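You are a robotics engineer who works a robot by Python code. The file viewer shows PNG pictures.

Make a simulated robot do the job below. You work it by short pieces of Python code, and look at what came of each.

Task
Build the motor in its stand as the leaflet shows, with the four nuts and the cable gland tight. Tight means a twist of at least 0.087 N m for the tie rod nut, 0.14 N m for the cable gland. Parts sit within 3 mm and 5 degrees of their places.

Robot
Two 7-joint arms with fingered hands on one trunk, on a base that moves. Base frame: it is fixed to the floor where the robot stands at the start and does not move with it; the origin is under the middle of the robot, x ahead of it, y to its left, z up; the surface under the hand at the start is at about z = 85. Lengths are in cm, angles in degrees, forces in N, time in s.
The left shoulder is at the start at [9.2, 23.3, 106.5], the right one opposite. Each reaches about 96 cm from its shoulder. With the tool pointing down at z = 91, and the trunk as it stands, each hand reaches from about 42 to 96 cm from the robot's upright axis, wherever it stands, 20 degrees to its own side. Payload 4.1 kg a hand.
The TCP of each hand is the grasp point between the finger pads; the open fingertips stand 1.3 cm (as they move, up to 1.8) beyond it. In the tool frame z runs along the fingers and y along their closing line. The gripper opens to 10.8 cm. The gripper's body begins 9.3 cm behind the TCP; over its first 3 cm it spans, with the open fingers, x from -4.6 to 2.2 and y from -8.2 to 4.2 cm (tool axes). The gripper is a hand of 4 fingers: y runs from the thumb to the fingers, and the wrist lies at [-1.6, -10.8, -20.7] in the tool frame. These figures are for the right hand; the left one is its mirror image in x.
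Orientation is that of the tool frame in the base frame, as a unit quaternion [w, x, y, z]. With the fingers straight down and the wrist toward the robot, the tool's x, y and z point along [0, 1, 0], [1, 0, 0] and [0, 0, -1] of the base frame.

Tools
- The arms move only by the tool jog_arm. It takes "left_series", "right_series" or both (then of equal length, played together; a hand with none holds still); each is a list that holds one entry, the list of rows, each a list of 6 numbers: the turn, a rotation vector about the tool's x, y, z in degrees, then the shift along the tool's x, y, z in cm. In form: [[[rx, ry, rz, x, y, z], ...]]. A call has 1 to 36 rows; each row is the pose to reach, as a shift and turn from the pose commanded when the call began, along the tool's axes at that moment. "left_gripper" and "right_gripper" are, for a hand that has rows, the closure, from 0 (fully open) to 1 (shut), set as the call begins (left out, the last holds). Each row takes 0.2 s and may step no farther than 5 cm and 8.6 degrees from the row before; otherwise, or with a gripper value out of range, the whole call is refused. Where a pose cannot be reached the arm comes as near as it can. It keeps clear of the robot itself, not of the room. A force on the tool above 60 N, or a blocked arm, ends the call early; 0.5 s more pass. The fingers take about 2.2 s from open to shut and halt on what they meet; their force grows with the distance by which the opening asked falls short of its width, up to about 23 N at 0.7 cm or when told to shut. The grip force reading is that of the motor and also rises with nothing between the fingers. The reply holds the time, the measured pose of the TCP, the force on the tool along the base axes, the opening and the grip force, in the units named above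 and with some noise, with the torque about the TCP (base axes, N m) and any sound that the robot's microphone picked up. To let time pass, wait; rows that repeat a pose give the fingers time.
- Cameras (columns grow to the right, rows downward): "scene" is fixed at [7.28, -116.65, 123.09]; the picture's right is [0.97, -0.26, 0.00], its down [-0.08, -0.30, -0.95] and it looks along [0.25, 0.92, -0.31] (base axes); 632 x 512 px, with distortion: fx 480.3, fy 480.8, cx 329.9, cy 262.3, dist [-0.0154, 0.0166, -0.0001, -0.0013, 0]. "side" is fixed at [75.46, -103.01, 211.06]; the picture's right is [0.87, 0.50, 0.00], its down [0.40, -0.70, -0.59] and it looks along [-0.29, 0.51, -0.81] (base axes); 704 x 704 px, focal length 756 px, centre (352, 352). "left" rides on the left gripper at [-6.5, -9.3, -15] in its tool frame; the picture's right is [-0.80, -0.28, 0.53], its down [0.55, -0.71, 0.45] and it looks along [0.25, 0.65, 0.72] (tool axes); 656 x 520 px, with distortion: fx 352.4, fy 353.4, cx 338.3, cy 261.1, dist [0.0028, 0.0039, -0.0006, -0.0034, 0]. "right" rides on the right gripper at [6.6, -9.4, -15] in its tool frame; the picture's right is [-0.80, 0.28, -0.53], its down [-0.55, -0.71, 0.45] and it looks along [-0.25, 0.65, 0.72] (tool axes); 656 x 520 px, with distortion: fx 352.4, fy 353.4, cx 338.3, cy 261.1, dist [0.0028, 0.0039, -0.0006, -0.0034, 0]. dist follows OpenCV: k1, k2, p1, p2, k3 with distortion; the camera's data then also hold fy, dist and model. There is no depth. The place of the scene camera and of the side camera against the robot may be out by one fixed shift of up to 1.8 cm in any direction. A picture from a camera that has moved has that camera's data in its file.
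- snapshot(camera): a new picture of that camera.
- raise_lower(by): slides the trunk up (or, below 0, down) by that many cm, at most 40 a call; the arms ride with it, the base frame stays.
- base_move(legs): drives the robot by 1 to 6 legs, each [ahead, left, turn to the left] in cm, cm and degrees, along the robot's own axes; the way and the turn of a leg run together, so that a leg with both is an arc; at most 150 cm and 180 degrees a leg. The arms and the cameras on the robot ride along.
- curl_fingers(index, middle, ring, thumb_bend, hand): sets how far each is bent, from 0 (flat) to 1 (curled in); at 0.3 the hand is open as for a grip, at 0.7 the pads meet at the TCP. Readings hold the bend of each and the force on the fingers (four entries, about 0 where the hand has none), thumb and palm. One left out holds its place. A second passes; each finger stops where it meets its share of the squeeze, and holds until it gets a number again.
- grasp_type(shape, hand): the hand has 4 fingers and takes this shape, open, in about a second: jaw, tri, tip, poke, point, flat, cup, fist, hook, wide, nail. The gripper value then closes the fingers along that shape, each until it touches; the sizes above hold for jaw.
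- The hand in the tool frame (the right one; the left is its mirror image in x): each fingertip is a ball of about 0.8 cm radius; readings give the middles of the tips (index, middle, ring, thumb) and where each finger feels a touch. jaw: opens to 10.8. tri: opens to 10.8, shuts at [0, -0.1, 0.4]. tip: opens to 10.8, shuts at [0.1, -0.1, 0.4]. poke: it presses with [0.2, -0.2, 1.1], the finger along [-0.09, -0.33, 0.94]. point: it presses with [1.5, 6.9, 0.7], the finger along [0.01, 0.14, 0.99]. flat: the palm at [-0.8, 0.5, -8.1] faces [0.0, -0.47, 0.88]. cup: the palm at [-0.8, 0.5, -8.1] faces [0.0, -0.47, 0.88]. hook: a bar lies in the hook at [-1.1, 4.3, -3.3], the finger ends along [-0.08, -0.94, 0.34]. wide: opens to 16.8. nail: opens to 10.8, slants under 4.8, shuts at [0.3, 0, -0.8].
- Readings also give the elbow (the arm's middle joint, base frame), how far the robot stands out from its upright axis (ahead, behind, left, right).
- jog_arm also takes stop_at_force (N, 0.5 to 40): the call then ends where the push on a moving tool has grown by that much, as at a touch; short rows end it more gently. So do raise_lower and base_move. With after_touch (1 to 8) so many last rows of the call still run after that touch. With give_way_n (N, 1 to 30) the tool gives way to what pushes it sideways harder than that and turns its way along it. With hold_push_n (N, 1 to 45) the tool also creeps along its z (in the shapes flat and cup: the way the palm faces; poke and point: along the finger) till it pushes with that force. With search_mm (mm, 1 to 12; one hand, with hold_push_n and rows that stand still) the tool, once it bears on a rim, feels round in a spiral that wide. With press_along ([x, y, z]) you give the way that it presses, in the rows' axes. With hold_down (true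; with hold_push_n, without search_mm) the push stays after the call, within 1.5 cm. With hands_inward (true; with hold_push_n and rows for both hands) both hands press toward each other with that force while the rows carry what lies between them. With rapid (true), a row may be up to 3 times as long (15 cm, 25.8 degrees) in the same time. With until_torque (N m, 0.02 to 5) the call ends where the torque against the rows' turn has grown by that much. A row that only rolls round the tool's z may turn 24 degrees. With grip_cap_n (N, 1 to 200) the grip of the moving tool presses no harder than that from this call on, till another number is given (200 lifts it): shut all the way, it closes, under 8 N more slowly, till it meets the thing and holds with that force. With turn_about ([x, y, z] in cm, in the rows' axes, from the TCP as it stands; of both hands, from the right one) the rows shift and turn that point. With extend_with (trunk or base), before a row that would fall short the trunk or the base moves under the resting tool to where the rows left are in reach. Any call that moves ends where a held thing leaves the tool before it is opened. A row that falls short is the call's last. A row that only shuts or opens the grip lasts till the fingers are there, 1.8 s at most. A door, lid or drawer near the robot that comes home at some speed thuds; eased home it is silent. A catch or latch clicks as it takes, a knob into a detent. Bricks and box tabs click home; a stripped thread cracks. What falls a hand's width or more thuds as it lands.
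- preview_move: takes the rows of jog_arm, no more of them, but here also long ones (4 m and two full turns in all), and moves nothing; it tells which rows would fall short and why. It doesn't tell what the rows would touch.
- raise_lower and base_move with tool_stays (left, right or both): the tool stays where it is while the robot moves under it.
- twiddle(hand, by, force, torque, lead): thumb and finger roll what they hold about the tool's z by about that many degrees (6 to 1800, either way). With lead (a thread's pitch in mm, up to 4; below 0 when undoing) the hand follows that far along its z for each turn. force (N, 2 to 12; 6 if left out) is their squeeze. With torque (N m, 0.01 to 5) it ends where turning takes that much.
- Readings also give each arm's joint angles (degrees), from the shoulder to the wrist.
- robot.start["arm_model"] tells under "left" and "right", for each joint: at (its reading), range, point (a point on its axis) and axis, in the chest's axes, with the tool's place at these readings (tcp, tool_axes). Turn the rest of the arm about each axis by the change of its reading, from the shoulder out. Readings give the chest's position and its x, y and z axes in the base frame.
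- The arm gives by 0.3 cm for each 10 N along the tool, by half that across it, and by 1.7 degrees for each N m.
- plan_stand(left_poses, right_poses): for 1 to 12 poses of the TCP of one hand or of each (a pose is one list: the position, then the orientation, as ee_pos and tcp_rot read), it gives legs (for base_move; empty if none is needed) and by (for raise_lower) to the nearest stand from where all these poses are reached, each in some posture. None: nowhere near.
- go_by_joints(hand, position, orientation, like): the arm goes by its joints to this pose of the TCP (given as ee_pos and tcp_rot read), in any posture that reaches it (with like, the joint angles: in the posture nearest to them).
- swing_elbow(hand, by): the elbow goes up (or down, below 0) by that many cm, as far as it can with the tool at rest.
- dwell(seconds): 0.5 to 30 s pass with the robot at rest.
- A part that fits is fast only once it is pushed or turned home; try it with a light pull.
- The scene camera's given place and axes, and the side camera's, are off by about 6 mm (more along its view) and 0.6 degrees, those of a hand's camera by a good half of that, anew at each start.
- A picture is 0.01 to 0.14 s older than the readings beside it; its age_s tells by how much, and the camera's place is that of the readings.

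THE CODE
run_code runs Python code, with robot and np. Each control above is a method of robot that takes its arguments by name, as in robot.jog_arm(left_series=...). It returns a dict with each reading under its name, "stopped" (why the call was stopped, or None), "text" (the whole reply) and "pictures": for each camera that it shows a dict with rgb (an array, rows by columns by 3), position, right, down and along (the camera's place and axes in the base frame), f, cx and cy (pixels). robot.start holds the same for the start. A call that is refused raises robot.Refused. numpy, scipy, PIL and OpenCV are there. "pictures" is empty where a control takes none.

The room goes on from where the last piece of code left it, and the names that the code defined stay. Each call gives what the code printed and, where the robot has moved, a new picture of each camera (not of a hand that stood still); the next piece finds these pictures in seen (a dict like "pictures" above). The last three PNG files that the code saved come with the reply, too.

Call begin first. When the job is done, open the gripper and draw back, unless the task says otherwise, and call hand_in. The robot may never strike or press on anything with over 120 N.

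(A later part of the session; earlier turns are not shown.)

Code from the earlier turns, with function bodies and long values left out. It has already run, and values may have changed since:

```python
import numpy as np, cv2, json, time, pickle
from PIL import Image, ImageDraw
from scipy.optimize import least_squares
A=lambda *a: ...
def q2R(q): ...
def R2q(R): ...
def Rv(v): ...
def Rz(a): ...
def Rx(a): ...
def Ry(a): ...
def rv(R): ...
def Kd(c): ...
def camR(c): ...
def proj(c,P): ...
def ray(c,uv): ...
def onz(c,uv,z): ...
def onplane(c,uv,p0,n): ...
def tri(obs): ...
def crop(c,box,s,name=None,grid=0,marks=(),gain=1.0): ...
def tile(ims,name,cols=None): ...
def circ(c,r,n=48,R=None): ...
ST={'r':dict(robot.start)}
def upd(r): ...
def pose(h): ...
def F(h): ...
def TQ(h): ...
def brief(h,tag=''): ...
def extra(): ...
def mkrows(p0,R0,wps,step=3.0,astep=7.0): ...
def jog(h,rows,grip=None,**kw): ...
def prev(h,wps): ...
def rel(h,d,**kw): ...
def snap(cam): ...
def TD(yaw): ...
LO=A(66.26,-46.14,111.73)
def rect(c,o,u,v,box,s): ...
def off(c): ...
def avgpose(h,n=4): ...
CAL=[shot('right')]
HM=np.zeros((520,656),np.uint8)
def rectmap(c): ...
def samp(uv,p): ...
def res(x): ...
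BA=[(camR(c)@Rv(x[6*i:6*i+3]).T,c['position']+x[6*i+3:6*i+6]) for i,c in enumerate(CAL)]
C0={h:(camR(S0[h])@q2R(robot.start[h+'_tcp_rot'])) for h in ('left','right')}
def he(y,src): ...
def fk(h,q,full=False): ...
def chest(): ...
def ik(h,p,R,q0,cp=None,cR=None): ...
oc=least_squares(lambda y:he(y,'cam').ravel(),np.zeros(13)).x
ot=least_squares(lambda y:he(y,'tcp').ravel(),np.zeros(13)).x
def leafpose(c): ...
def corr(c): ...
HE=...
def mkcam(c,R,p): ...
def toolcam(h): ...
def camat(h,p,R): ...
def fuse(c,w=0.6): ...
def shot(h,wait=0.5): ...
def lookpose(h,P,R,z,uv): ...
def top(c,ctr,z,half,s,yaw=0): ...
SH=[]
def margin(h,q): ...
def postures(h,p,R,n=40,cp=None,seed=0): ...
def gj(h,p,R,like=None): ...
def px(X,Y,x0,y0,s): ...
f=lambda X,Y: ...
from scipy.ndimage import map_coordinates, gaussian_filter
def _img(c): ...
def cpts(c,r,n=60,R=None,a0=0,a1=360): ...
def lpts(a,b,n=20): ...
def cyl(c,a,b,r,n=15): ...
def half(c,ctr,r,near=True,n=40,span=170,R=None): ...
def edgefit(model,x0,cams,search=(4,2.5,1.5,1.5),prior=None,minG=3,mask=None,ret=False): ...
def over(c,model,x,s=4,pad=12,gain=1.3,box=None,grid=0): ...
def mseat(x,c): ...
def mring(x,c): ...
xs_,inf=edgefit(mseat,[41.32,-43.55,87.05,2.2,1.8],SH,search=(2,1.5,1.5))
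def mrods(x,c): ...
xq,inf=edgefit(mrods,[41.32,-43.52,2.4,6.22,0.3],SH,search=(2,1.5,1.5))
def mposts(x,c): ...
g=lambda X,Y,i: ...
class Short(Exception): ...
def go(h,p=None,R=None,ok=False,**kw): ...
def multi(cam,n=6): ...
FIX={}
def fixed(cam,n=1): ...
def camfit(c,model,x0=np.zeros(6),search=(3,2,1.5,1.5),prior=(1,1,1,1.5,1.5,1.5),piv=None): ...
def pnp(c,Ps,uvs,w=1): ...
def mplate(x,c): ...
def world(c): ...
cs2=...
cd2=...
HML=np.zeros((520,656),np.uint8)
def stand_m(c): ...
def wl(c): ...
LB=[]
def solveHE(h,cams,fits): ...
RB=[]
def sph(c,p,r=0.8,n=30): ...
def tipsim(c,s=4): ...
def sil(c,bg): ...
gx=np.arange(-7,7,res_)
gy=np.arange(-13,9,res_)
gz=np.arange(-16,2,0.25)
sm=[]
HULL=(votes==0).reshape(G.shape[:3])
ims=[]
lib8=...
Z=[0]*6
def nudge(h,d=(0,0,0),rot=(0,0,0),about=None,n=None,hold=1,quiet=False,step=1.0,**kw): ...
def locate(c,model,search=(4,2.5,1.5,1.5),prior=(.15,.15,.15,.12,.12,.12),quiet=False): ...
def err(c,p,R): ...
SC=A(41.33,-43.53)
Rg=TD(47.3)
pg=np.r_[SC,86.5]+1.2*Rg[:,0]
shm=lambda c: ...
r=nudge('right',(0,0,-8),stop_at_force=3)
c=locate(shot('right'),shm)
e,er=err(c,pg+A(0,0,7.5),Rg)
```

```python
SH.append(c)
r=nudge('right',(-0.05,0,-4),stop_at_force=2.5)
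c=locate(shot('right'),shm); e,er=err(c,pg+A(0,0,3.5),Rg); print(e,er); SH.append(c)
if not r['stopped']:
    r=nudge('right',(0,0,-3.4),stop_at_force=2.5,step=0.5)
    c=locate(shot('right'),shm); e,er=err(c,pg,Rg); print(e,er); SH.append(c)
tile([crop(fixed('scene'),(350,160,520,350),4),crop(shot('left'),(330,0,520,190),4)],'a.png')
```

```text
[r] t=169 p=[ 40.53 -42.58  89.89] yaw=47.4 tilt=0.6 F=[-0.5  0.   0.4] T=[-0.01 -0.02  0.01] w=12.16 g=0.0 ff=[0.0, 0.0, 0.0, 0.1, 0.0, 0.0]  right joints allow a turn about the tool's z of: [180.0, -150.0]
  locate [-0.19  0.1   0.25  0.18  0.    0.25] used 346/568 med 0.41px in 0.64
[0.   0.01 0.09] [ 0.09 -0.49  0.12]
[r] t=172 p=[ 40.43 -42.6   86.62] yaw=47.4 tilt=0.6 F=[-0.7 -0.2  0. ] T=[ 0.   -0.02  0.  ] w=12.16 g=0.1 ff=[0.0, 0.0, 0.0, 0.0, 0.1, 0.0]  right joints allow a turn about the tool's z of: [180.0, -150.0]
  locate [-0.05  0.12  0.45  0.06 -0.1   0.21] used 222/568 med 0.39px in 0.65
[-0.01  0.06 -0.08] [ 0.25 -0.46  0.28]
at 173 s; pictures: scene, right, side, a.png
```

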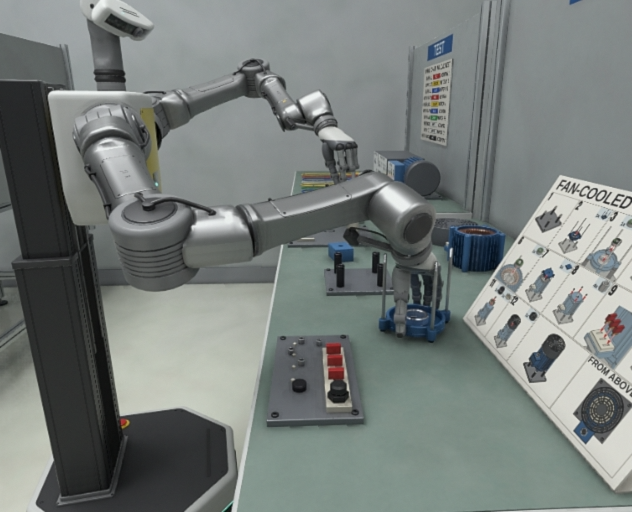

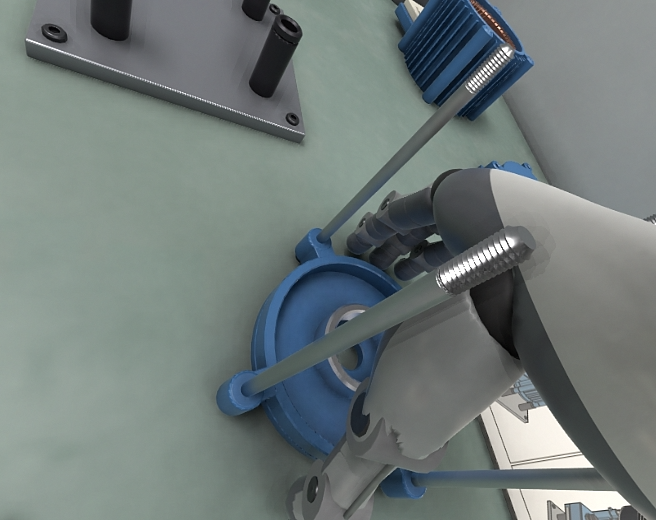

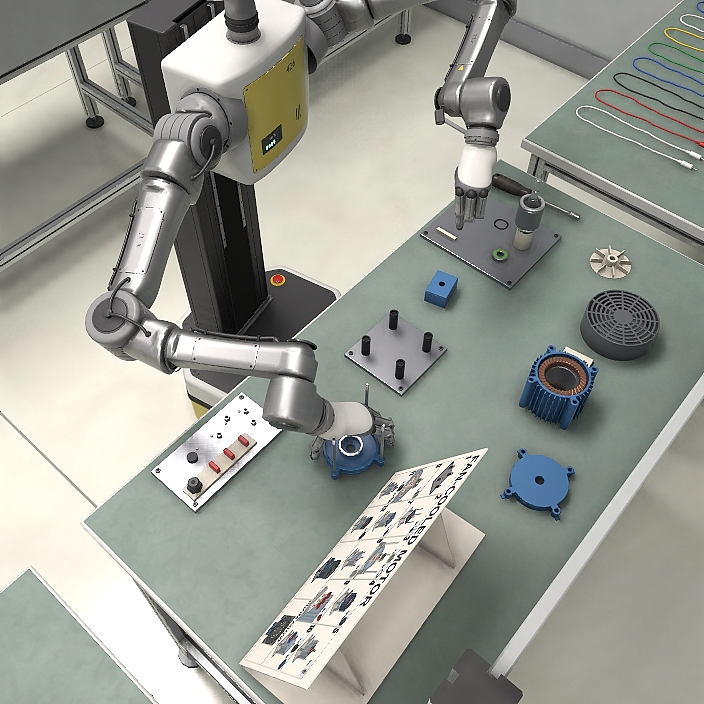

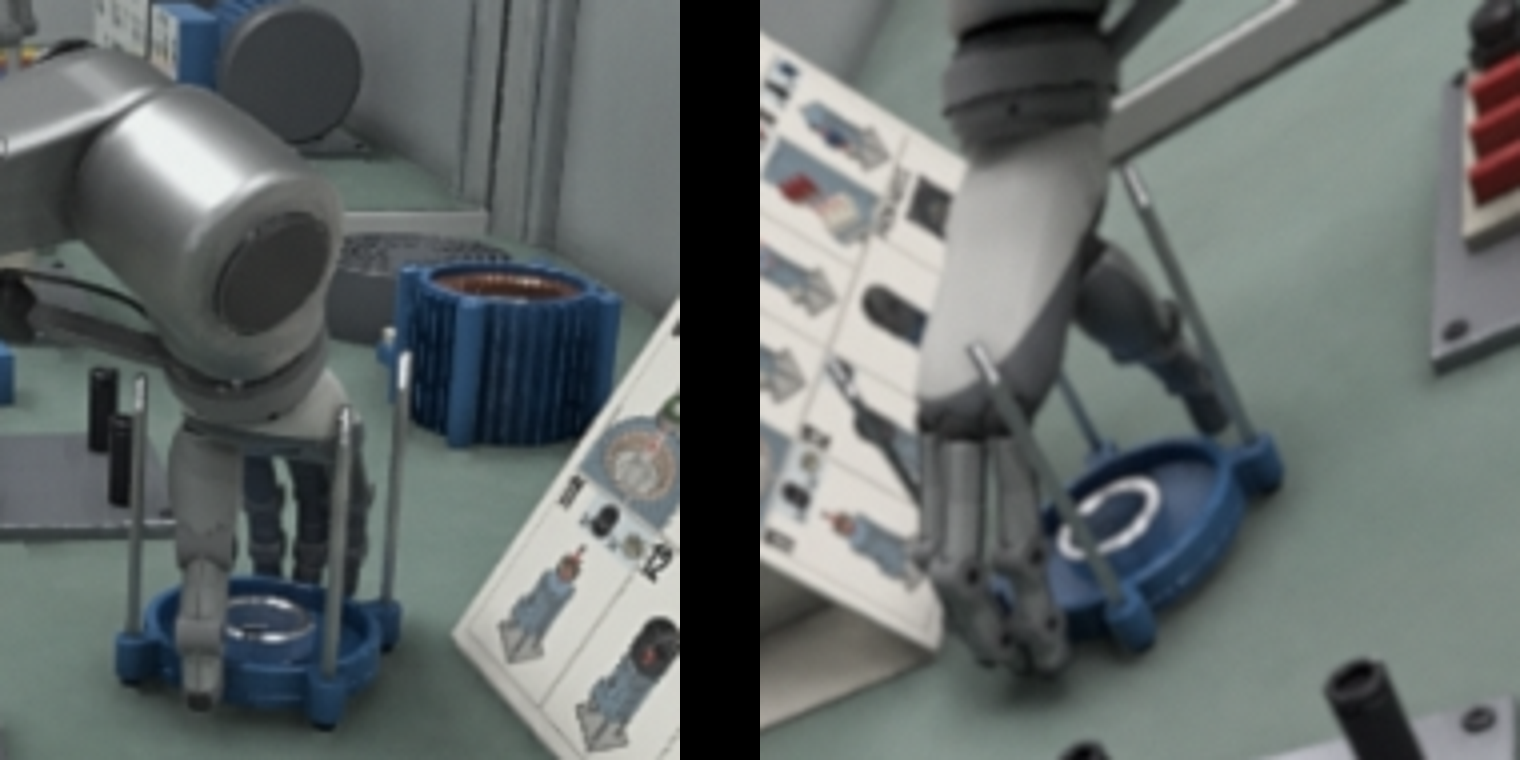

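```python
lib9=r'''
def findedges(c,cur,sr,minG=3):
    P=np.vstack([a for a,b in cur]); T=np.vstack([b for a,b in cur])
    u=proj(c,P); t=proj(c,P+T*0.01)-u; t/=np.linalg.norm(t,axis=1)[:,None]; n=np.stack([-t[:,1],t[:,0]],1)
    s=np.arange(-sr-.5,sr+.51,0.25); I=_img(c); pr=0
    for o in (-.7,0,.7):
        Q=u[:,None]+n[:,None]*s[None,:,None]+o*t[:,None]
        pr=pr+np.stack([map_coordinates(I[...,k],[Q[...,1],Q[...,0]],order=1,mode='nearest') for k in range(3)],-1)/3
    G=np.linalg.norm(pr[:,4:]-pr[:,:-4],axis=2); s2=s[2:-2]
    Gw=G*np.exp(-0.5*(s2/(sr*1.2))**2); k=np.clip(Gw.argmax(1),1,len(s2)-2); j=np.arange(len(k))
    for it in range(3): k=np.clip(k+np.where(G[j,k+1]>G[j,k],1,np.where(G[j,k-1]>G[j,k],-1,0)),1,len(s2)-2)
    a,b,d=G[j,k-1],G[j,k],G[j,k+1]; den=a-2*b+d
    off=s2[k]+0.25*np.clip(0.5*(a-d)/np.where(abs(den)<1e-6,-1e-6,den),-1,1)
    H,W=c['rgb'].shape[:2]; z=(P-c['position'])@c['along']
    ok=(b>minG)&(abs(off)<sr-0.2)&(u[:,0]>3)&(u[:,0]<W-4)&(u[:,1]>3)&(u[:,1]<H-4)&(z>1)
    mk=c.get('mask')
    if mk is not None: ok&=mk[np.clip(u[:,1],0,H-1).astype(int),np.clip(u[:,0],0,W-1).astype(int)]==0
    return u+n*off[:,None],n,ok*np.sqrt(np.clip(b/25,0,1))
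def dcam(c,y): return mkcam(c,camR(c)@Rv(y[:3]).T,c['position']+y[3:])
def jointfit(model,x0,cams,search=(3,2,1.5,1.5),prior=None,cs=(.06,.06,.06,.045,.045,.045),minG=3,ew=1.0,extra=None,nx=0):
    """model parameters and small corrections of every camera pose together. returns x, cams, info"""
    x0=A(x0); m=len(x0); N=len(cams); v=np.r_[x0,np.zeros(6*N)]
    for sr in search:
        M=[]
        for i,c in enumerate(cams):
            _img(c); cc=dcam(c,v[m+6*i:m+6*i+6]); M.append(findedges(cc,model(v[:m],cc),sr,minG))
        def ri(v,i):
            cc=dcam(cams[i],v[m+6*i:m+6*i+6]); q,n,w=M[i]
            return np.nan_to_num(((proj(cc,np.vstack([a for a,b in model(v[:m],cc)]))-q)*n).sum(1)*w)
        def rp(v):
            o=[] if prior is None else [(v[:m]-x0)/A(prior)]
            if extra is None: o+=[v[m+6*i:m+6*i+6]/A(cams[i].get('cs',cs)) for i in range(N)]
            else: o.append(extra(v[:m],[dcam(cams[i],v[m+6*i:m+6*i+6]) for i in range(N)]))
            return np.concatenate(o)
        for it in range(3):
            H=np.eye(len(v))*1e-6; g=np.zeros(len(v)); rs=[]
            for i in range(N):
                r=ri(v,i); idx=list(range(m-nx))+list(range(m+6*i,m+6*i+6)); J=np.zeros((len(r),len(idx)))
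                for a,k in enumerate(idx):
                    d=v.copy(); d[k]+=1e-3; J[:,a]=(ri(d,i)-r)/1e-3
                w=ew/(1+(r/max(0.35,sr/6))**2)/0.6**2; H[np.ix_(idx,idx)]+=J.T@(J*w[:,None]); g[idx]+=J.T@(r*w); ww=M[i][2]; rs.append(r[ww>0]/ww[ww>0])
            r=rp(v); J=np.zeros((len(r),len(v)))
            for k in range(len(v)):
                d=v.copy(); d[k]+=1e-3; J[:,k]=(rp(d)-r)/1e-3
            H+=J.T@J; g+=J.T@r; v=v-np.linalg.solve(H,g)
    out=[]
    for i,c in enumerate(cams):
        d=dcam(c,v[m+6*i:m+6*i+6]); h=c.get('hand')
        if h: d['tR']=camR(d).T@HE[h]['Rc']; d['tp']=d['position']-d['tR']@HE[h]['pc']
        out.append(d)
    ST['sd']=np.sqrt(np.diag(np.linalg.inv(H)))[:m]
    return v[:m],out,' '.join(f'{len(r)}:{np.median(abs(r)) if len(r) else 0:.2f}' for r in rs)
'''
open('lib9.py','w').write(lib9); exec(lib9)
def gm(x,c):
    o=mrods([x[0],x[1],x[2],x[3],x[4]],c)+[cpts((x[0],x[1],x[5]),x[6],60),half(c,(x[0],x[1],x[5]),x[7],False)]
    o+=[a for i,a in enumerate(mposts([x[8],x[9],x[10],x[3],x[11],x[12],x[13],x[14]],c)) if i%5!=3]+mplate([x[8],x[9],x[10],x[15],x[14]],c)
    return o
cams=[RB[i] for i in range(7)]+SH[4:]+LB
Rw0=ot[6:13]
def extra_(x,cc):
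    o=[]; H={'right':x[16:28],'left':x[28:40]}
    def one(c,R,p,y,h):
        return np.r_[(c['raw'][1]+c['raw'][0].T@y[3:6]-p)/0.05,rv(R.T@Rv(y[:3])@c['raw'][0])/0.07,(c['tp0']+c['tR0']@y[9:12]-p)/0.065,rv(R.T@Rv(y[6:9])@C0[h]@c['tR0'].T)/0.1]
    for c in cc: o.append(one(c,camR(c),c['position'],H[c['hand']],c['hand']))
    w=x[40:47]; Rw=Rv(w[:3])
    for c,(Rb,pb) in zip(CAL,BA):
        o.append(one(dict(raw=(camR(c),c['position']),tp0=c['tp'],tR0=c['tR']),Rb@Rw.T,Rw@(pb-LO)*(1+w[6]/100)+LO+w[3:6],H['right'],'right'))
    return np.concatenate(o)
x0=np.r_[41.33,-43.53,2.3,6.23,0.29,86.92,4.77,5.23,38.24,-19.52,33.55,0.88,90.6,0.58,86.0,7.48,
  HE['right']['oc'],rv(HE['right']['Rc']@C0['right'].T),HE['right']['pc'],HE['left']['oc'],rv(HE['left']['Rc']@C0['left'].T),HE['left']['pc'],oc[6:13]]
t0=time.time()
xg,cg,inf=jointfit(gm,x0,cams,search=(3,2,1.5),extra=extra_,nx=31); print(time.time()-t0,inf)
np.set_printoptions(precision=3)
print(xg[:16]);print(ST['sd'][:16]);print(xg[16:28]);print(ST['sd'][16:28]);print(xg[28:40]);print(xg[40:]); print(extra_(xg,cg).reshape(-1,12).std(0))
np.set_printoptions(precision=2)
```

```text
35.1880521774292 284:0.15 272:0.27 266:0.26 213:0.15 343:0.17 357:0.17 476:0.13 372:0.21 305:0.25 203:0.25 274:0.27 418:0.26 450:0.26 412:0.22 446:0.22 392:0.18 407:0.31
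[ 41.293 -43.475   2.281   6.204   0.278  87.187   4.728   5.194  38.191 -19.44   33.613   0.848  90.774   0.58   86.09    7.455]
[   0.023    0.026    0.052    0.006    0.001    0.064    0.006    0.009    0.023    0.024    0.051    0.002    0.062 1000.       0.063    0.008]
[ -0.397  -0.068  -0.117  -0.243  -0.251   0.552  -0.324  -0.128  -0.115   6.584  -8.869 -14.663]
[0.038 0.034 0.041 0.037 0.037 0.047 0.042 0.038 0.044 0.027 0.029 0.06 ]
[  0.058  -0.02    0.145  -0.042  -0.427  -1.038   0.025   0.057   0.099  -7.003  -9.688 -15.885]
[-0.233 -0.999 -0.13  -0.357 -0.27   0.272 -2.341]
[1.181 0.938 1.162 0.561 0.726 0.74  1.084 0.954 0.779 0.605 0.505 0.881]
at 173 s; pictures: none, as the robot has not moved
```

```python
for h,y in (('right',xg[16:28]),('left',xg[28:40])): HE[h]=dict(oc=y[:6].copy(),Rc=Rv(y[6:9])@C0[h],pc=y[9:12].copy())
AX=A(38.19,-19.44); AY=33.61
xp=A(*AX,AY,6.204,0.85,90.77,0.58,86.09); xpl=A(*AX,AY,7.455,86.09)
xq=A(41.293,-43.475,2.28,6.204,0.278)
wm=lambda c: mrods(xq,c)+[cpts((41.293,-43.475,87.19),4.73,60),half(c,(41.293,-43.475,87.19),5.19,False)]+stand_m(c)
for nm,c_ in (('scene',cs2),('side',cd2)):
    c2,y,inf=camfit(c_,wm,search=(2,1.5,1),prior=(.1,.1,.1,.2,.2,.2)); print(nm,y,inf); FIX[nm]=(camR(c2),c2['position'])
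r=jog('right',[Z]*6,grip=0.55,grip_cap_n=200); brief('right'); print(r['right_fingertips'])
r=nudge('right',(0,0,1.5),step=0.5); print(r['right_fingertips'])
```

```text
scene [ 0.02 -0.02 -0.06 -0.15 -0.23 -0.12] used 457/488 med 0.24px in 0.89
side [-0.04  0.31  0.14  1.02 -0.14  0.04] used 481/488 med 0.22px in 0.99
[r] t=175 p=[ 40.42 -42.75  86.66] yaw=47.3 tilt=1.0 F=[-2.  -0.3  1.6] T=[-0.28  0.18 -0.01] w=10.14 g=22.9 ff=[11.2, 8.4, 3.7, 0.1, 24.7, 0.0]  right joints allow a turn about the tool's z of: [180.0, -150.0]
[[0.89, 5.11, 0.52], [-0.87, 5.58, 0.41], [-2.71, 5.38, -0.04], [-0.71, -5.98, 0.15]]
[r] t=176 p=[ 40.45 -42.56  88.11] yaw=47.3 tilt=0.4 F=[ 0.2  0.4 -4.7] T=[ 0.06  0.02 -0.01] w=10.15 g=23.4 ff=[11.7, 9.2, 3.8, 0.1, 22.8, 0.0]  right joints allow a turn about the tool's z of: [180.0, -150.0]
[[0.85, 5.17, 0.41], [-1.01, 5.56, 0.46], [-2.71, 5.38, -0.04], [-0.71, -5.98, 0.15]]
at 176 s; pictures: scene, right, side
```

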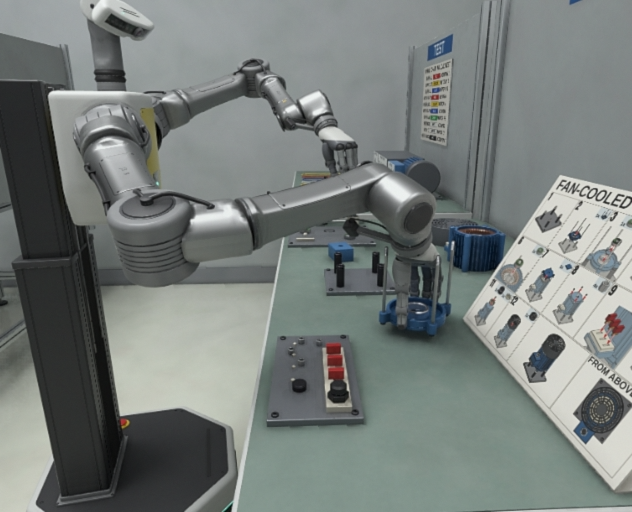

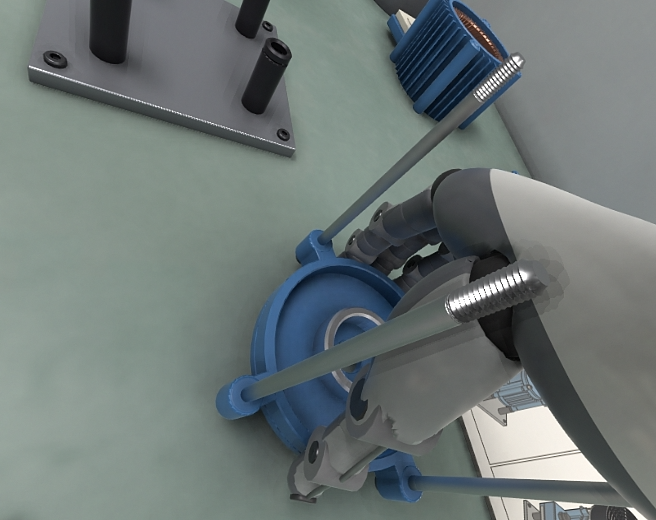

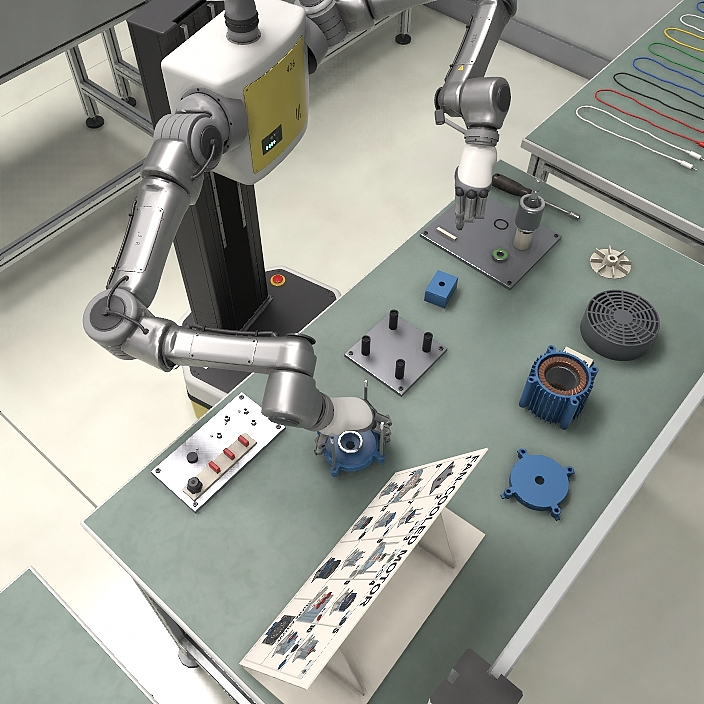

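```python
nudge('right',(0,0,8),step=1.5)
def xf(cur,p,R): return [(a@R.T+p,b@R.T) for a,b in cur]
def shield_m(p,R,c,rods=True):
    o=[cpts(p,4.73,70,R),half(c,p,5.19,False,R=R)]
    for k in range(4):
        d=p+R@Rz(90*k)@A(6.204,0,0); o+=cyl(c,d+R[:,2]*0.8,d+R[:,2]*9.3,0.278,20)
    return o
c=shot('right'); t=toolcam('right'); t['rgb']=c['rgb']
p0=A(-1.2,-0.3,-0.55); R0=TD(47.3).T@Rz(2.28)
m=lambda x,c:shield_m(p0+x[3:],Rv(x[:3])@R0,c)
# first: rod points picked in the picture
print(proj(t,[p0+R0@Rz(90*k)@A(6.204,0,z) for k in range(4) for z in (0,11.8)]))
crop(c,(200,30,656,520),2.2,'a.png',grid=50);
```

```text
[r] t=178 p=[ 40.51 -42.72  96.03] yaw=47.3 tilt=0.4 F=[ 0.6  0.6 -4.8] T=[0.   0.01 0.03] w=10.08 g=23.2 ff=[11.9, 8.1, 3.3, 0.0, 22.8, 0.1]  right joints allow a turn about the tool's z of: [180.0, -150.0]
[[433.49 326.19]
 [662.45 224.17]
 [317.18 245.82]
 [502.2   61.66]
 [244.27 398.97]
 [516.48 259.32]
 [412.95 487.4 ]
 [802.84 493.08]]
at 179 s; pictures: scene, right, side, a.png
```

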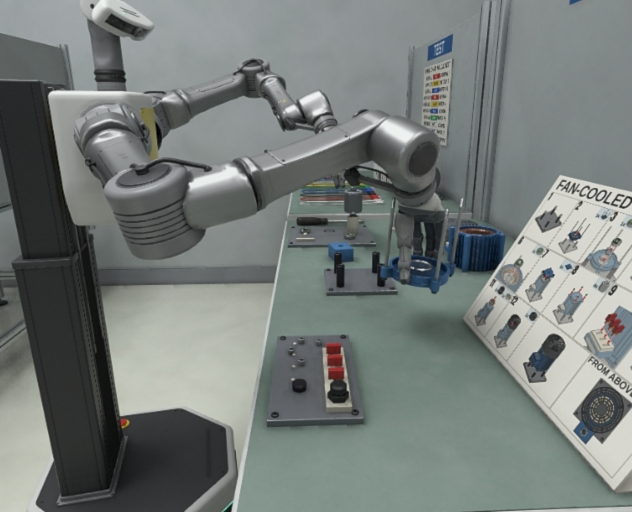

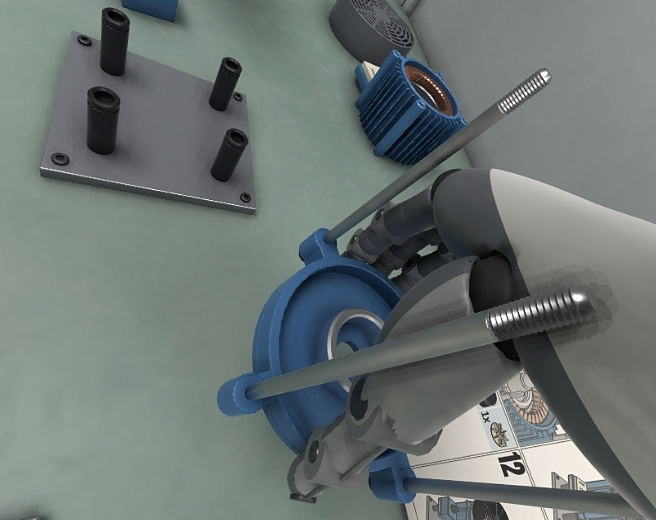

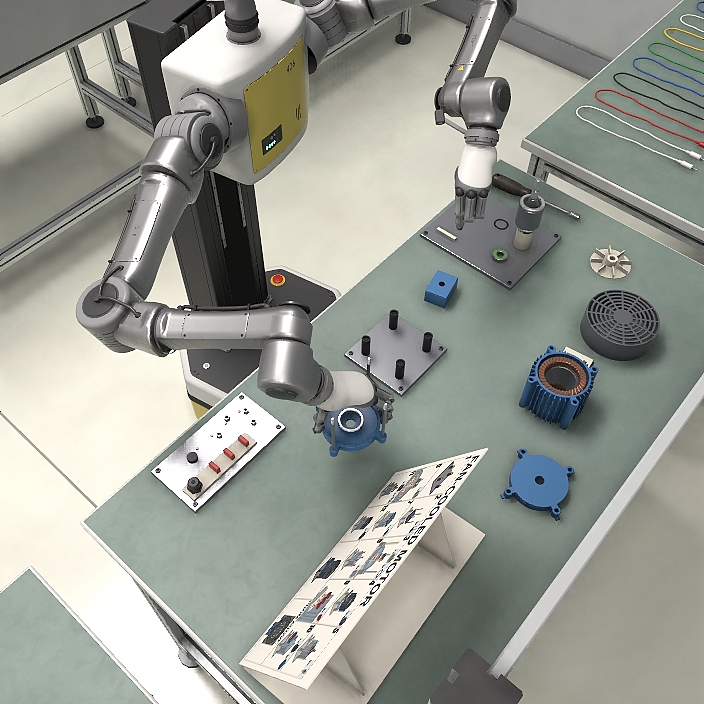

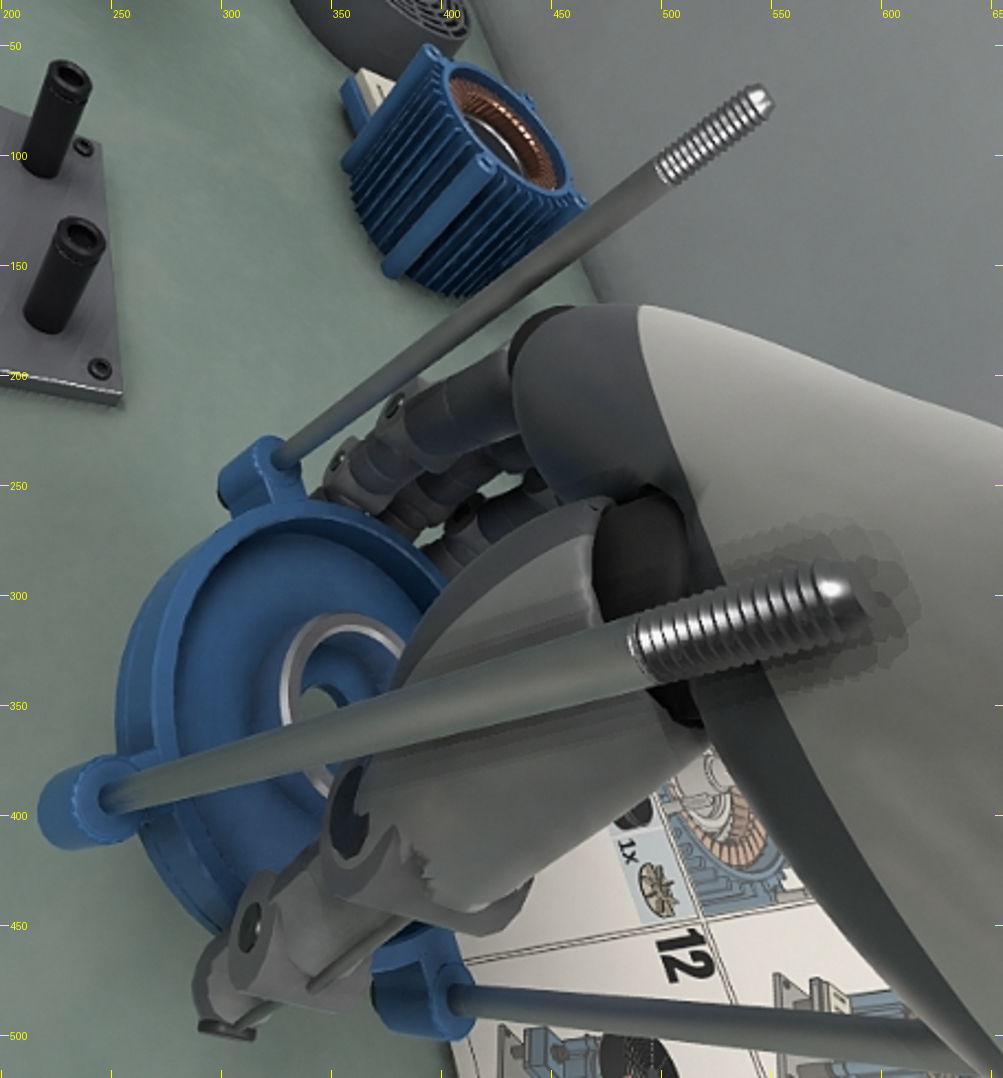

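```python
def ptsfit(t,model_pts,uvs,x0=np.zeros(6)):
    o=least_squares(lambda x:(proj(t,model_pts(x))-A(uvs)).ravel(),x0,loss='soft_l1'); return o.x,o.fun.std()
mp=lambda x:np.array([p0+x[3:]+Rv(x[:3])@R0@Rz(90*k)@A(6.204,0,z) for k,z in ((1,0),(1,11.8),(2,0),(2,11.8),(3,0))])
f=lambda X,Y:px(X,Y,200,30,2.2)
xh,e=ptsfit(t,mp,[f(281,459),f(768,95),f(114,798),f(858,590),f(457,997)]); print(xh,e)
def inhand(c,m,x,search=(5,3,2,1.5),mask=None,prior=None,minG=3):
    t=toolcam(c['hand']); t['rgb']=c['rgb']; t['mask']=mask
    x,inf=edgefit(m,x,[t],search=search,prior=prior,minG=minG); return x,inf,t
MK=np.zeros((520,656),np.uint8); cv2.fillPoly(MK,[np.array([(385,325),(410,270),(440,175),(500,165),(656,210),(656,290),(560,290),(385,340)]),np.array([(350,395),(520,350),(656,310),(656,480),(440,465),(290,505),(285,460)])],255)
xh,inf,t=inhand(c,m,xh,mask=MK); print(xh,inf)
upd(robot.dwell(seconds=2)); c=shot('right'); brief('right')
xh,inf,t=inhand(c,m,xh,mask=MK,search=(8,5,3,2,1.5)); print(xh,inf)
over(t,m,xh,1.8,box=(200,30,656,520)).save('a.png')
```

```text
[-1.97  5.26  0.62 -0.06  0.2  -0.16] 0.4018837174860012
[-2.06  4.87  0.59 -0.1   0.21  0.02] used 175/270 med 0.28px in 0.81
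[r] t=181 p=[ 40.51 -42.7   96.03] yaw=47.3 tilt=0.4 F=[ 0.9 -0.2 -4.2] T=[0.05 0.04 0.02] w=10.08 g=23.2 ff=[11.5, 8.0, 3.2, 0.0, 22.5, 0.0]  taken
[-2.    5.44  0.56 -0.1   0.2   0.03] used 174/270 med 0.27px in 0.78
at 181 s; pictures: scene, side, a.png
```

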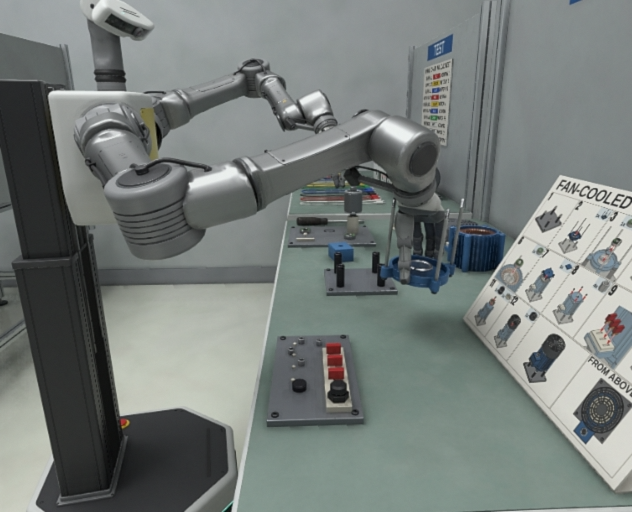

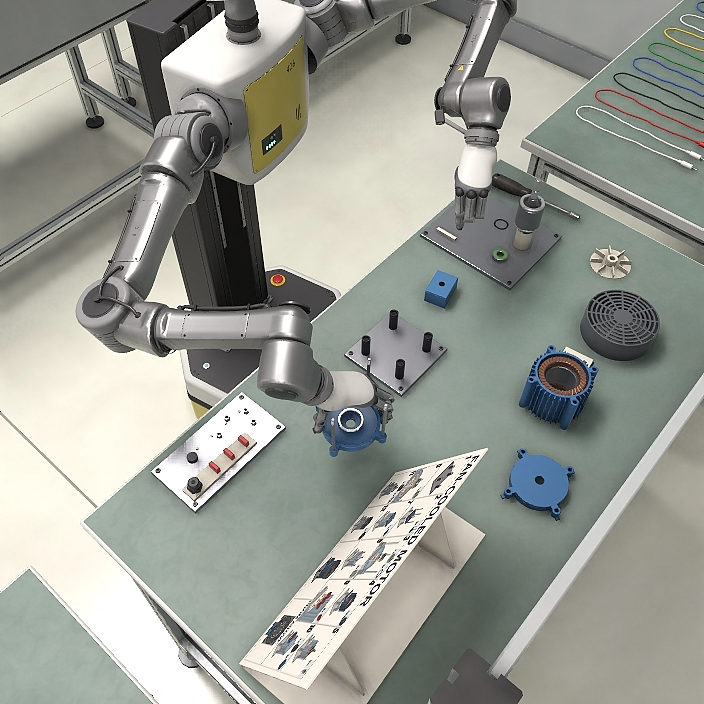

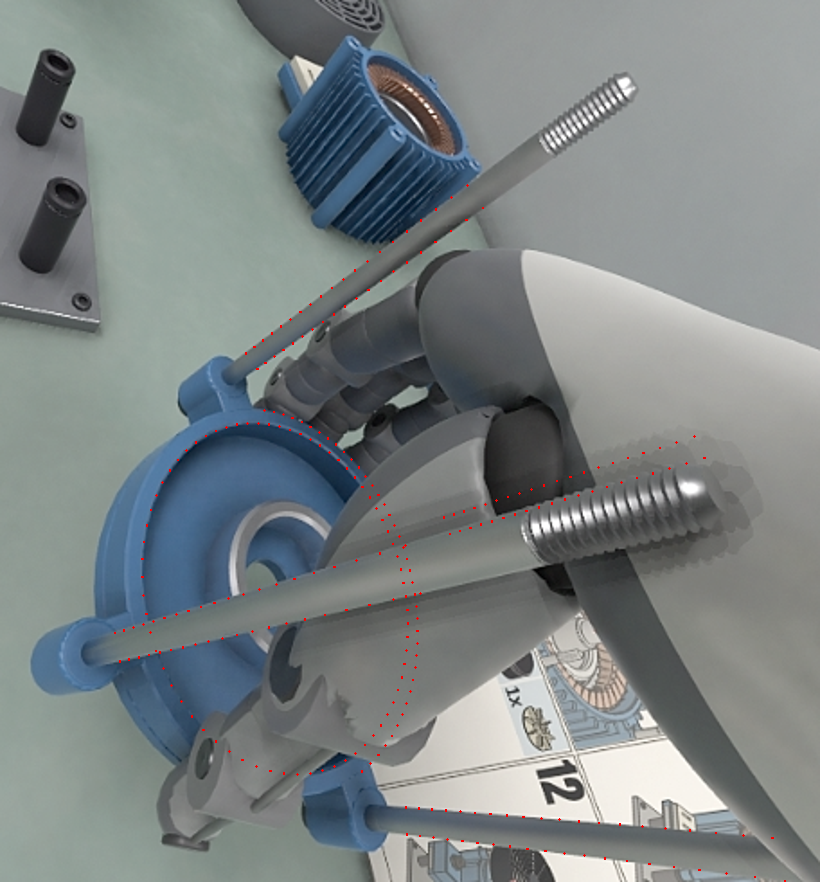

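```python
def tool_for(ps,Rs,pin,Rin):
    R=Rs@Rin.T; return A(ps)-R@pin,R
pin=p0+xh[3:]; Rin=Rv(xh[:3])@R0
pt,Rt=tool_for((*AX,96),Rz(AY),pin,Rin)
print(prev('right',[(pt,Rt)]))
go('right',pt,Rt,step=2,astep=4)
nudge('right',(0,0,-1.6))
c=locate(shot('right'),stand_m); 
xh,inf,t=inhand(c,m,xh,mask=MK,search=(8,5,3,2,1.5)); print(xh,inf)
ps_=c['tp']+c['tR']@(p0+xh[3:]); Rs_=c['tR']@Rv(xh[:3])@R0; print(ps_,rv(Rs_@Rz(-AY)))
cl=locate(shot('left'),stand_m); cs=fixed('scene',3)
mw=lambda x,c:shield_m(ps_+x[3:],Rv(x[:3])@Rs_,c)
tile([over(cl,mw,np.zeros(6),3,box=(340,60,580,300)),over(cs,mw,np.zeros(6),6,box=(305,180,425,300))],'a.png')
```

```text
every row is in reach
right fingertips at the last pose, as now bent (base frame): [[37.3, -13.9, 94.7], [39.1, -13.8, 94.9], [40.7, -14.3, 95.3], [36.6, -25.1, 95.4]]
[r] t=184 p=[ 36.9  -19.03  95.36] yaw=78.9 tilt=5.5 F=[-0.8  0.5 -4.4] T=[ 0.03  0.02 -0.02] w=10.07 g=22.5 ff=[11.3, 8.2, 2.9, 0.0, 21.6, 0.1]  right joints allow a turn about the tool's z of: [160.0, -170.0]
[r] t=185 p=[ 37.   -19.12  93.78] yaw=78.9 tilt=5.6 F=[ 0.6 -0.4 -4.4] T=[ 0.01  0.08 -0.01] w=10.07 g=23.3 ff=[11.2, 7.9, 3.1, 0.0, 21.9, 0.1]  right joints allow a turn about the tool's z of: [160.0, -170.0]
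  locate [-0.05 -0.07  0.02 -0.06  0.01  0.  ] used 144/268 med 0.21px in 0.74
[-1.88  6.37  0.48 -0.1   0.19  0.06] used 172/270 med 0.28px in 0.83
[ 38.15 -19.55  94.39] [ 0.25  1.14 -0.25]
  locate [-0.28  0.14  0.01  0.04  0.11 -0.12] used 243/268 med 0.32px in 0.72
at 186 s; pictures: scene, right, side, a.png
```

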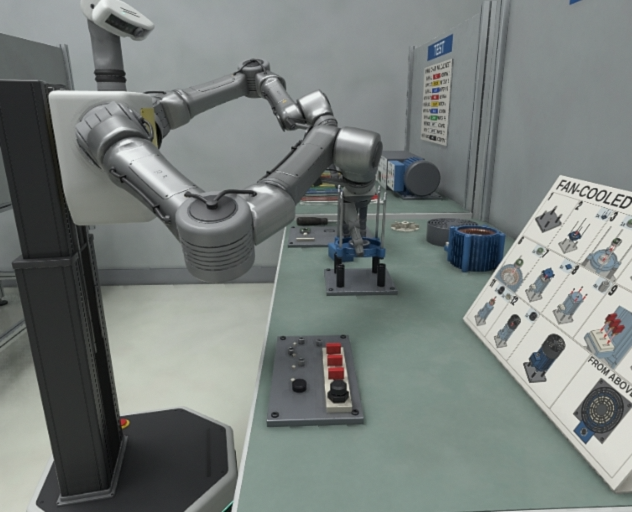

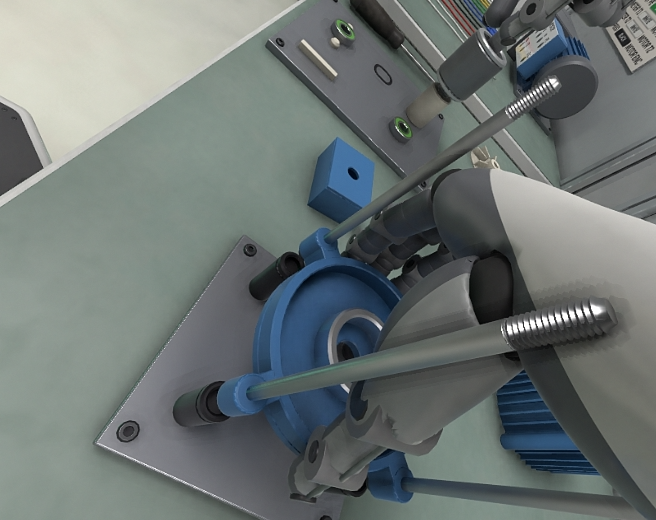

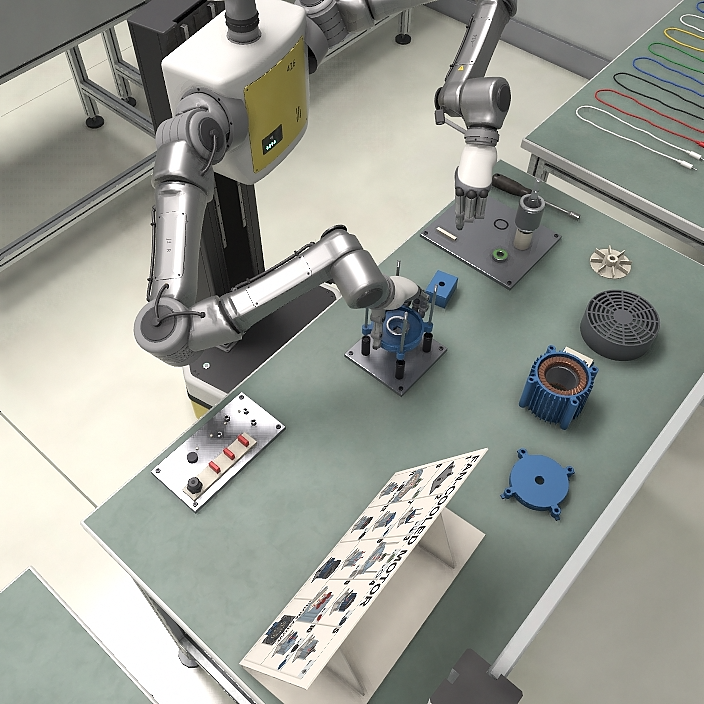

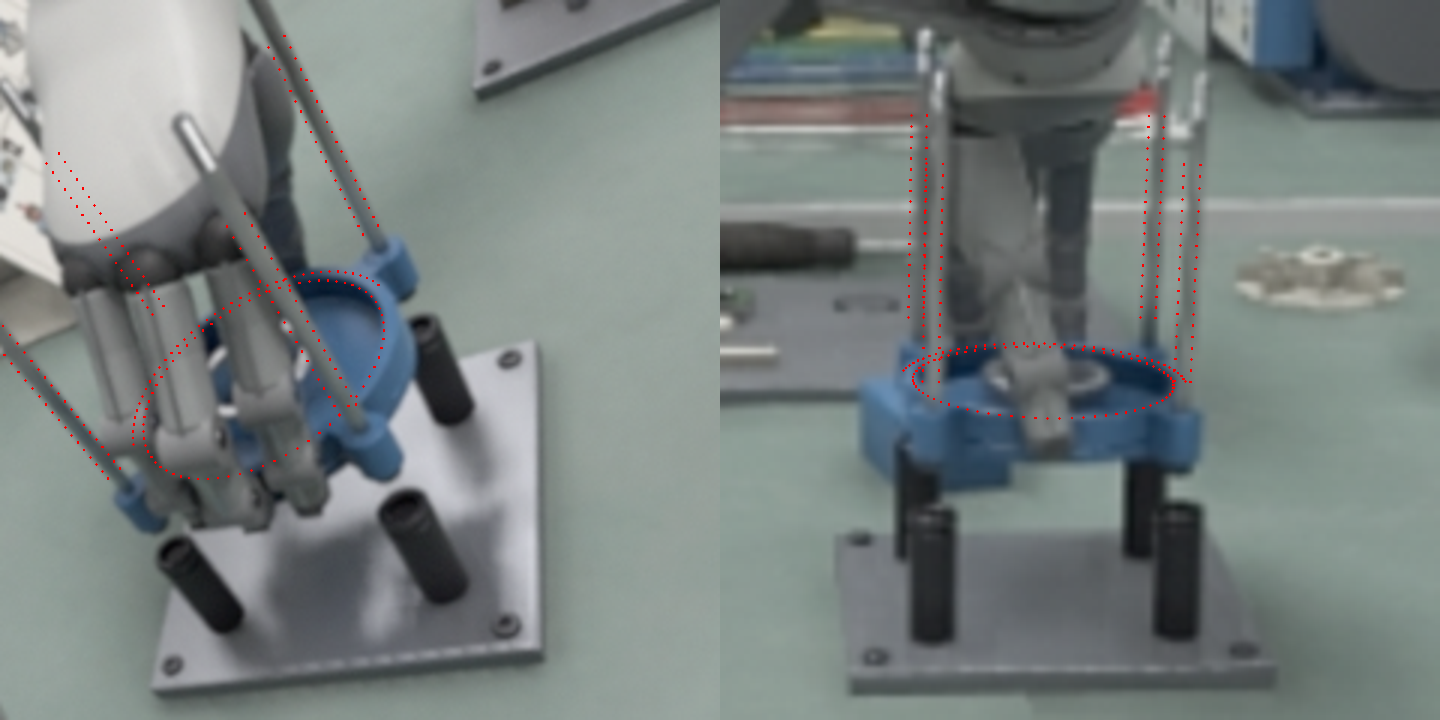

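```python
def shield_now():
    global xh
    c=locate(shot('right'),stand_m)
    xh,inf,t=inhand(c,m,xh,mask=MK,search=(8,5,3,2,1.5))
    ps_=c['tp']+c['tR']@(p0+xh[3:]); Rs_=c['tR']@Rv(xh[:3])@R0; print('  shield',ps_,rv(Rs_@Rz(-AY)),xh,inf); return ps_,Rs_
nudge('right',np.r_[AX-ps_[:2],-1.2],-rv(Rs_@Rz(-AY))+A(0,-.2,0),about=ps_)
ps_,Rs_=shield_now()
if np.linalg.norm(AX-ps_[:2])>0.06:
    nudge('right',np.r_[AX-ps_[:2],0],-rv(Rs_@Rz(-AY)),about=ps_); ps_,Rs_=shield_now()
r=nudge('right',(0,0,-1.0),step=0.1,stop_at_force=5)
ps_,Rs_=shield_now()
crop(fixed('scene',3),(310,230,410,300),8,'a.png');
```

```text
[r] t=187 p=[ 37.05 -19.03  92.66] yaw=79.2 tilt=6.8 F=[-1.   0.  -5.2] T=[0.03 0.06 0.  ] w=10.07 g=23.5 ff=[11.2, 8.2, 3.1, 0.0, 21.8, 0.0]  right joints allow a turn about the tool's z of: [110.0, -180.0]
  locate [-0.    0.2  -0.05  0.02  0.04  0.01] used 130/268 med 0.20px in 0.77
  shield [ 38.15 -19.41  93.13] [ 0.03 -0.39  0.34] [-1.97  6.36  0.43 -0.1   0.21  0.08] used 171/270 med 0.24px in 0.81
[r] t=190 p=[ 37.15 -19.03  91.96] yaw=79.3 tilt=7.0 F=[-1.2 -0.1 -1.7] T=[ 0.08 -0.01  0.04] w=10.05 g=22.6 ff=[11.3, 8.2, 2.9, 0.0, 22.3, 0.0] STOP:stopped in row 10 (right hand): the force on the tool changed by as much as was asked; the commanded pose now lies on the row's line, as far along as the tool got right joints allow a turn about the tool's z of: [110.0, -180.0] | stopped in row 10 (right hand): the force on the tool changed by as much as was asked; the commanded pose now lies on the row's line, as far along as the tool got
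  locate [-0.01 -0.08  0.07 -0.06 -0.05  0.04] used 133/268 med 0.28px in 0.75
  shield [ 38.23 -19.42  92.53] [ 0.08 -0.02 -0.1 ] [-1.83  6.61  0.83 -0.16  0.18  0.07] used 173/270 med 0.25px in 0.82
at 191 s; pictures: scene, right, side, a.png
```

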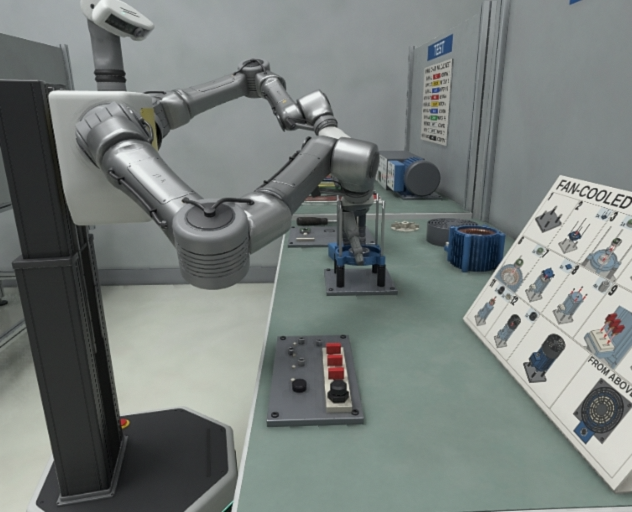

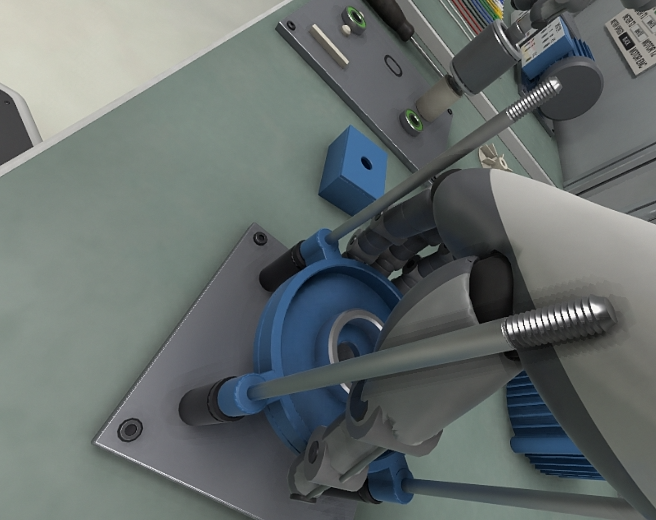

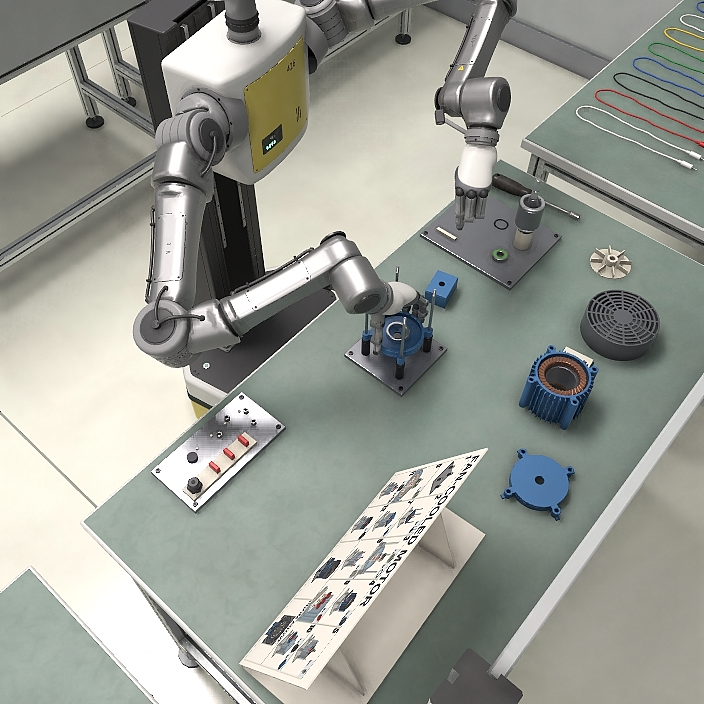

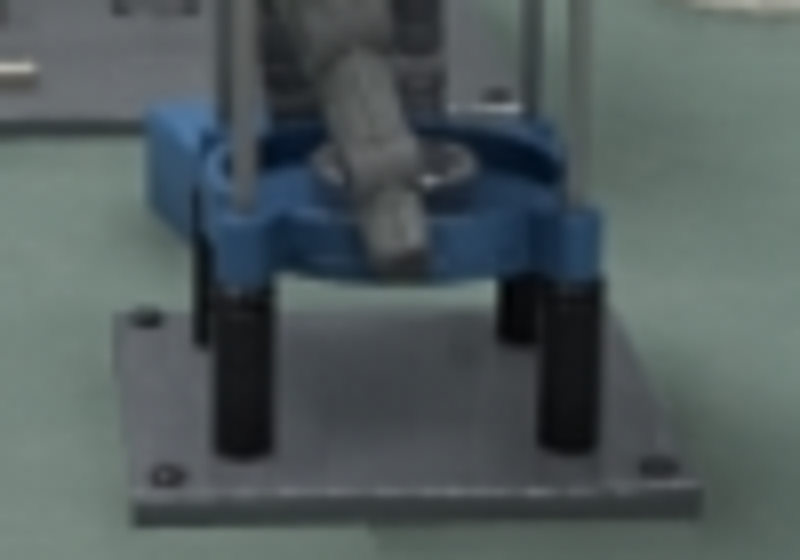

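```python
r=jog('right',[Z]*8,hold_push_n=8); brief('right')
ps_,Rs_=shield_now()
r=jog('right',[Z]*5,grip=0.28); brief('right')
Rg=TD(AY+45); pg=np.r_[AX,92.0]+1.2*Rg[:,0]
c=locate(shot('right'),stand_m); e,er=err(c,pg,Rg); print(e,er)
nudge('right',e,er,n=4)
r=nudge('right',(0,0,16),stop_at_force=2.5)
```

```text
[r] t=193 p=[ 37.1  -19.03  91.95] yaw=79.3 tilt=7.1 F=[0.8 1.  3.6] T=[-0.02  0.04  0.01] w=10.02 g=22.8 ff=[11.2, 8.0, 2.8, 0.0, 20.6, 0.1]  right joints allow a turn about the tool's z of: [110.0, -180.0]
  locate [ 0.02 -0.08  0.14  0.01 -0.05 -0.01] used 134/268 med 0.26px in 0.69
  shield [ 38.22 -19.42  92.52] [ 0.06 -0.11 -0.08] [-1.92  6.65  0.81 -0.16  0.15  0.07] used 171/270 med 0.29px in 0.80
[r] t=197 p=[ 37.05 -19.01  92.01] yaw=79.2 tilt=7.0 F=[0.8 0.3 0.2] T=[-0.02  0.04  0.  ] w=12.06 g=0.0 ff=[0.3, 0.0, 0.0, 0.0, 0.1, 0.0]  right joints allow a turn about the tool's z of: [110.0, -180.0]
  locate [-0.19 -0.08  0.02 -0.01  0.12  0.07] used 131/268 med 0.20px in 0.71
[ 0.07 -0.06  0.06] [ 2.89  6.16 -0.74]
[r] t=198 p=[ 37.24 -19.05  91.66] yaw=79.0 tilt=0.7 F=[-0.3  0.6 -0.2] T=[-0.02  0.03  0.  ] w=12.15 g=0.0 ff=[0.0, 0.0, 0.0, 0.0, 0.0, 0.0]  right joints allow a turn about the tool's z of: [160.0, -170.0]
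[r] t=205 p=[ 37.05 -19.12 107.66] yaw=78.9 tilt=0.8 F=[0.1 0.2 0.4] T=[0.01 0.   0.02] w=12.15 g=0.1 ff=[0.0, 0.0, 0.1, 0.1, 0.0, 0.0]  right joints allow a turn about the tool's z of: [180.0, -160.0]
at 205 s; pictures: scene, right, side
```

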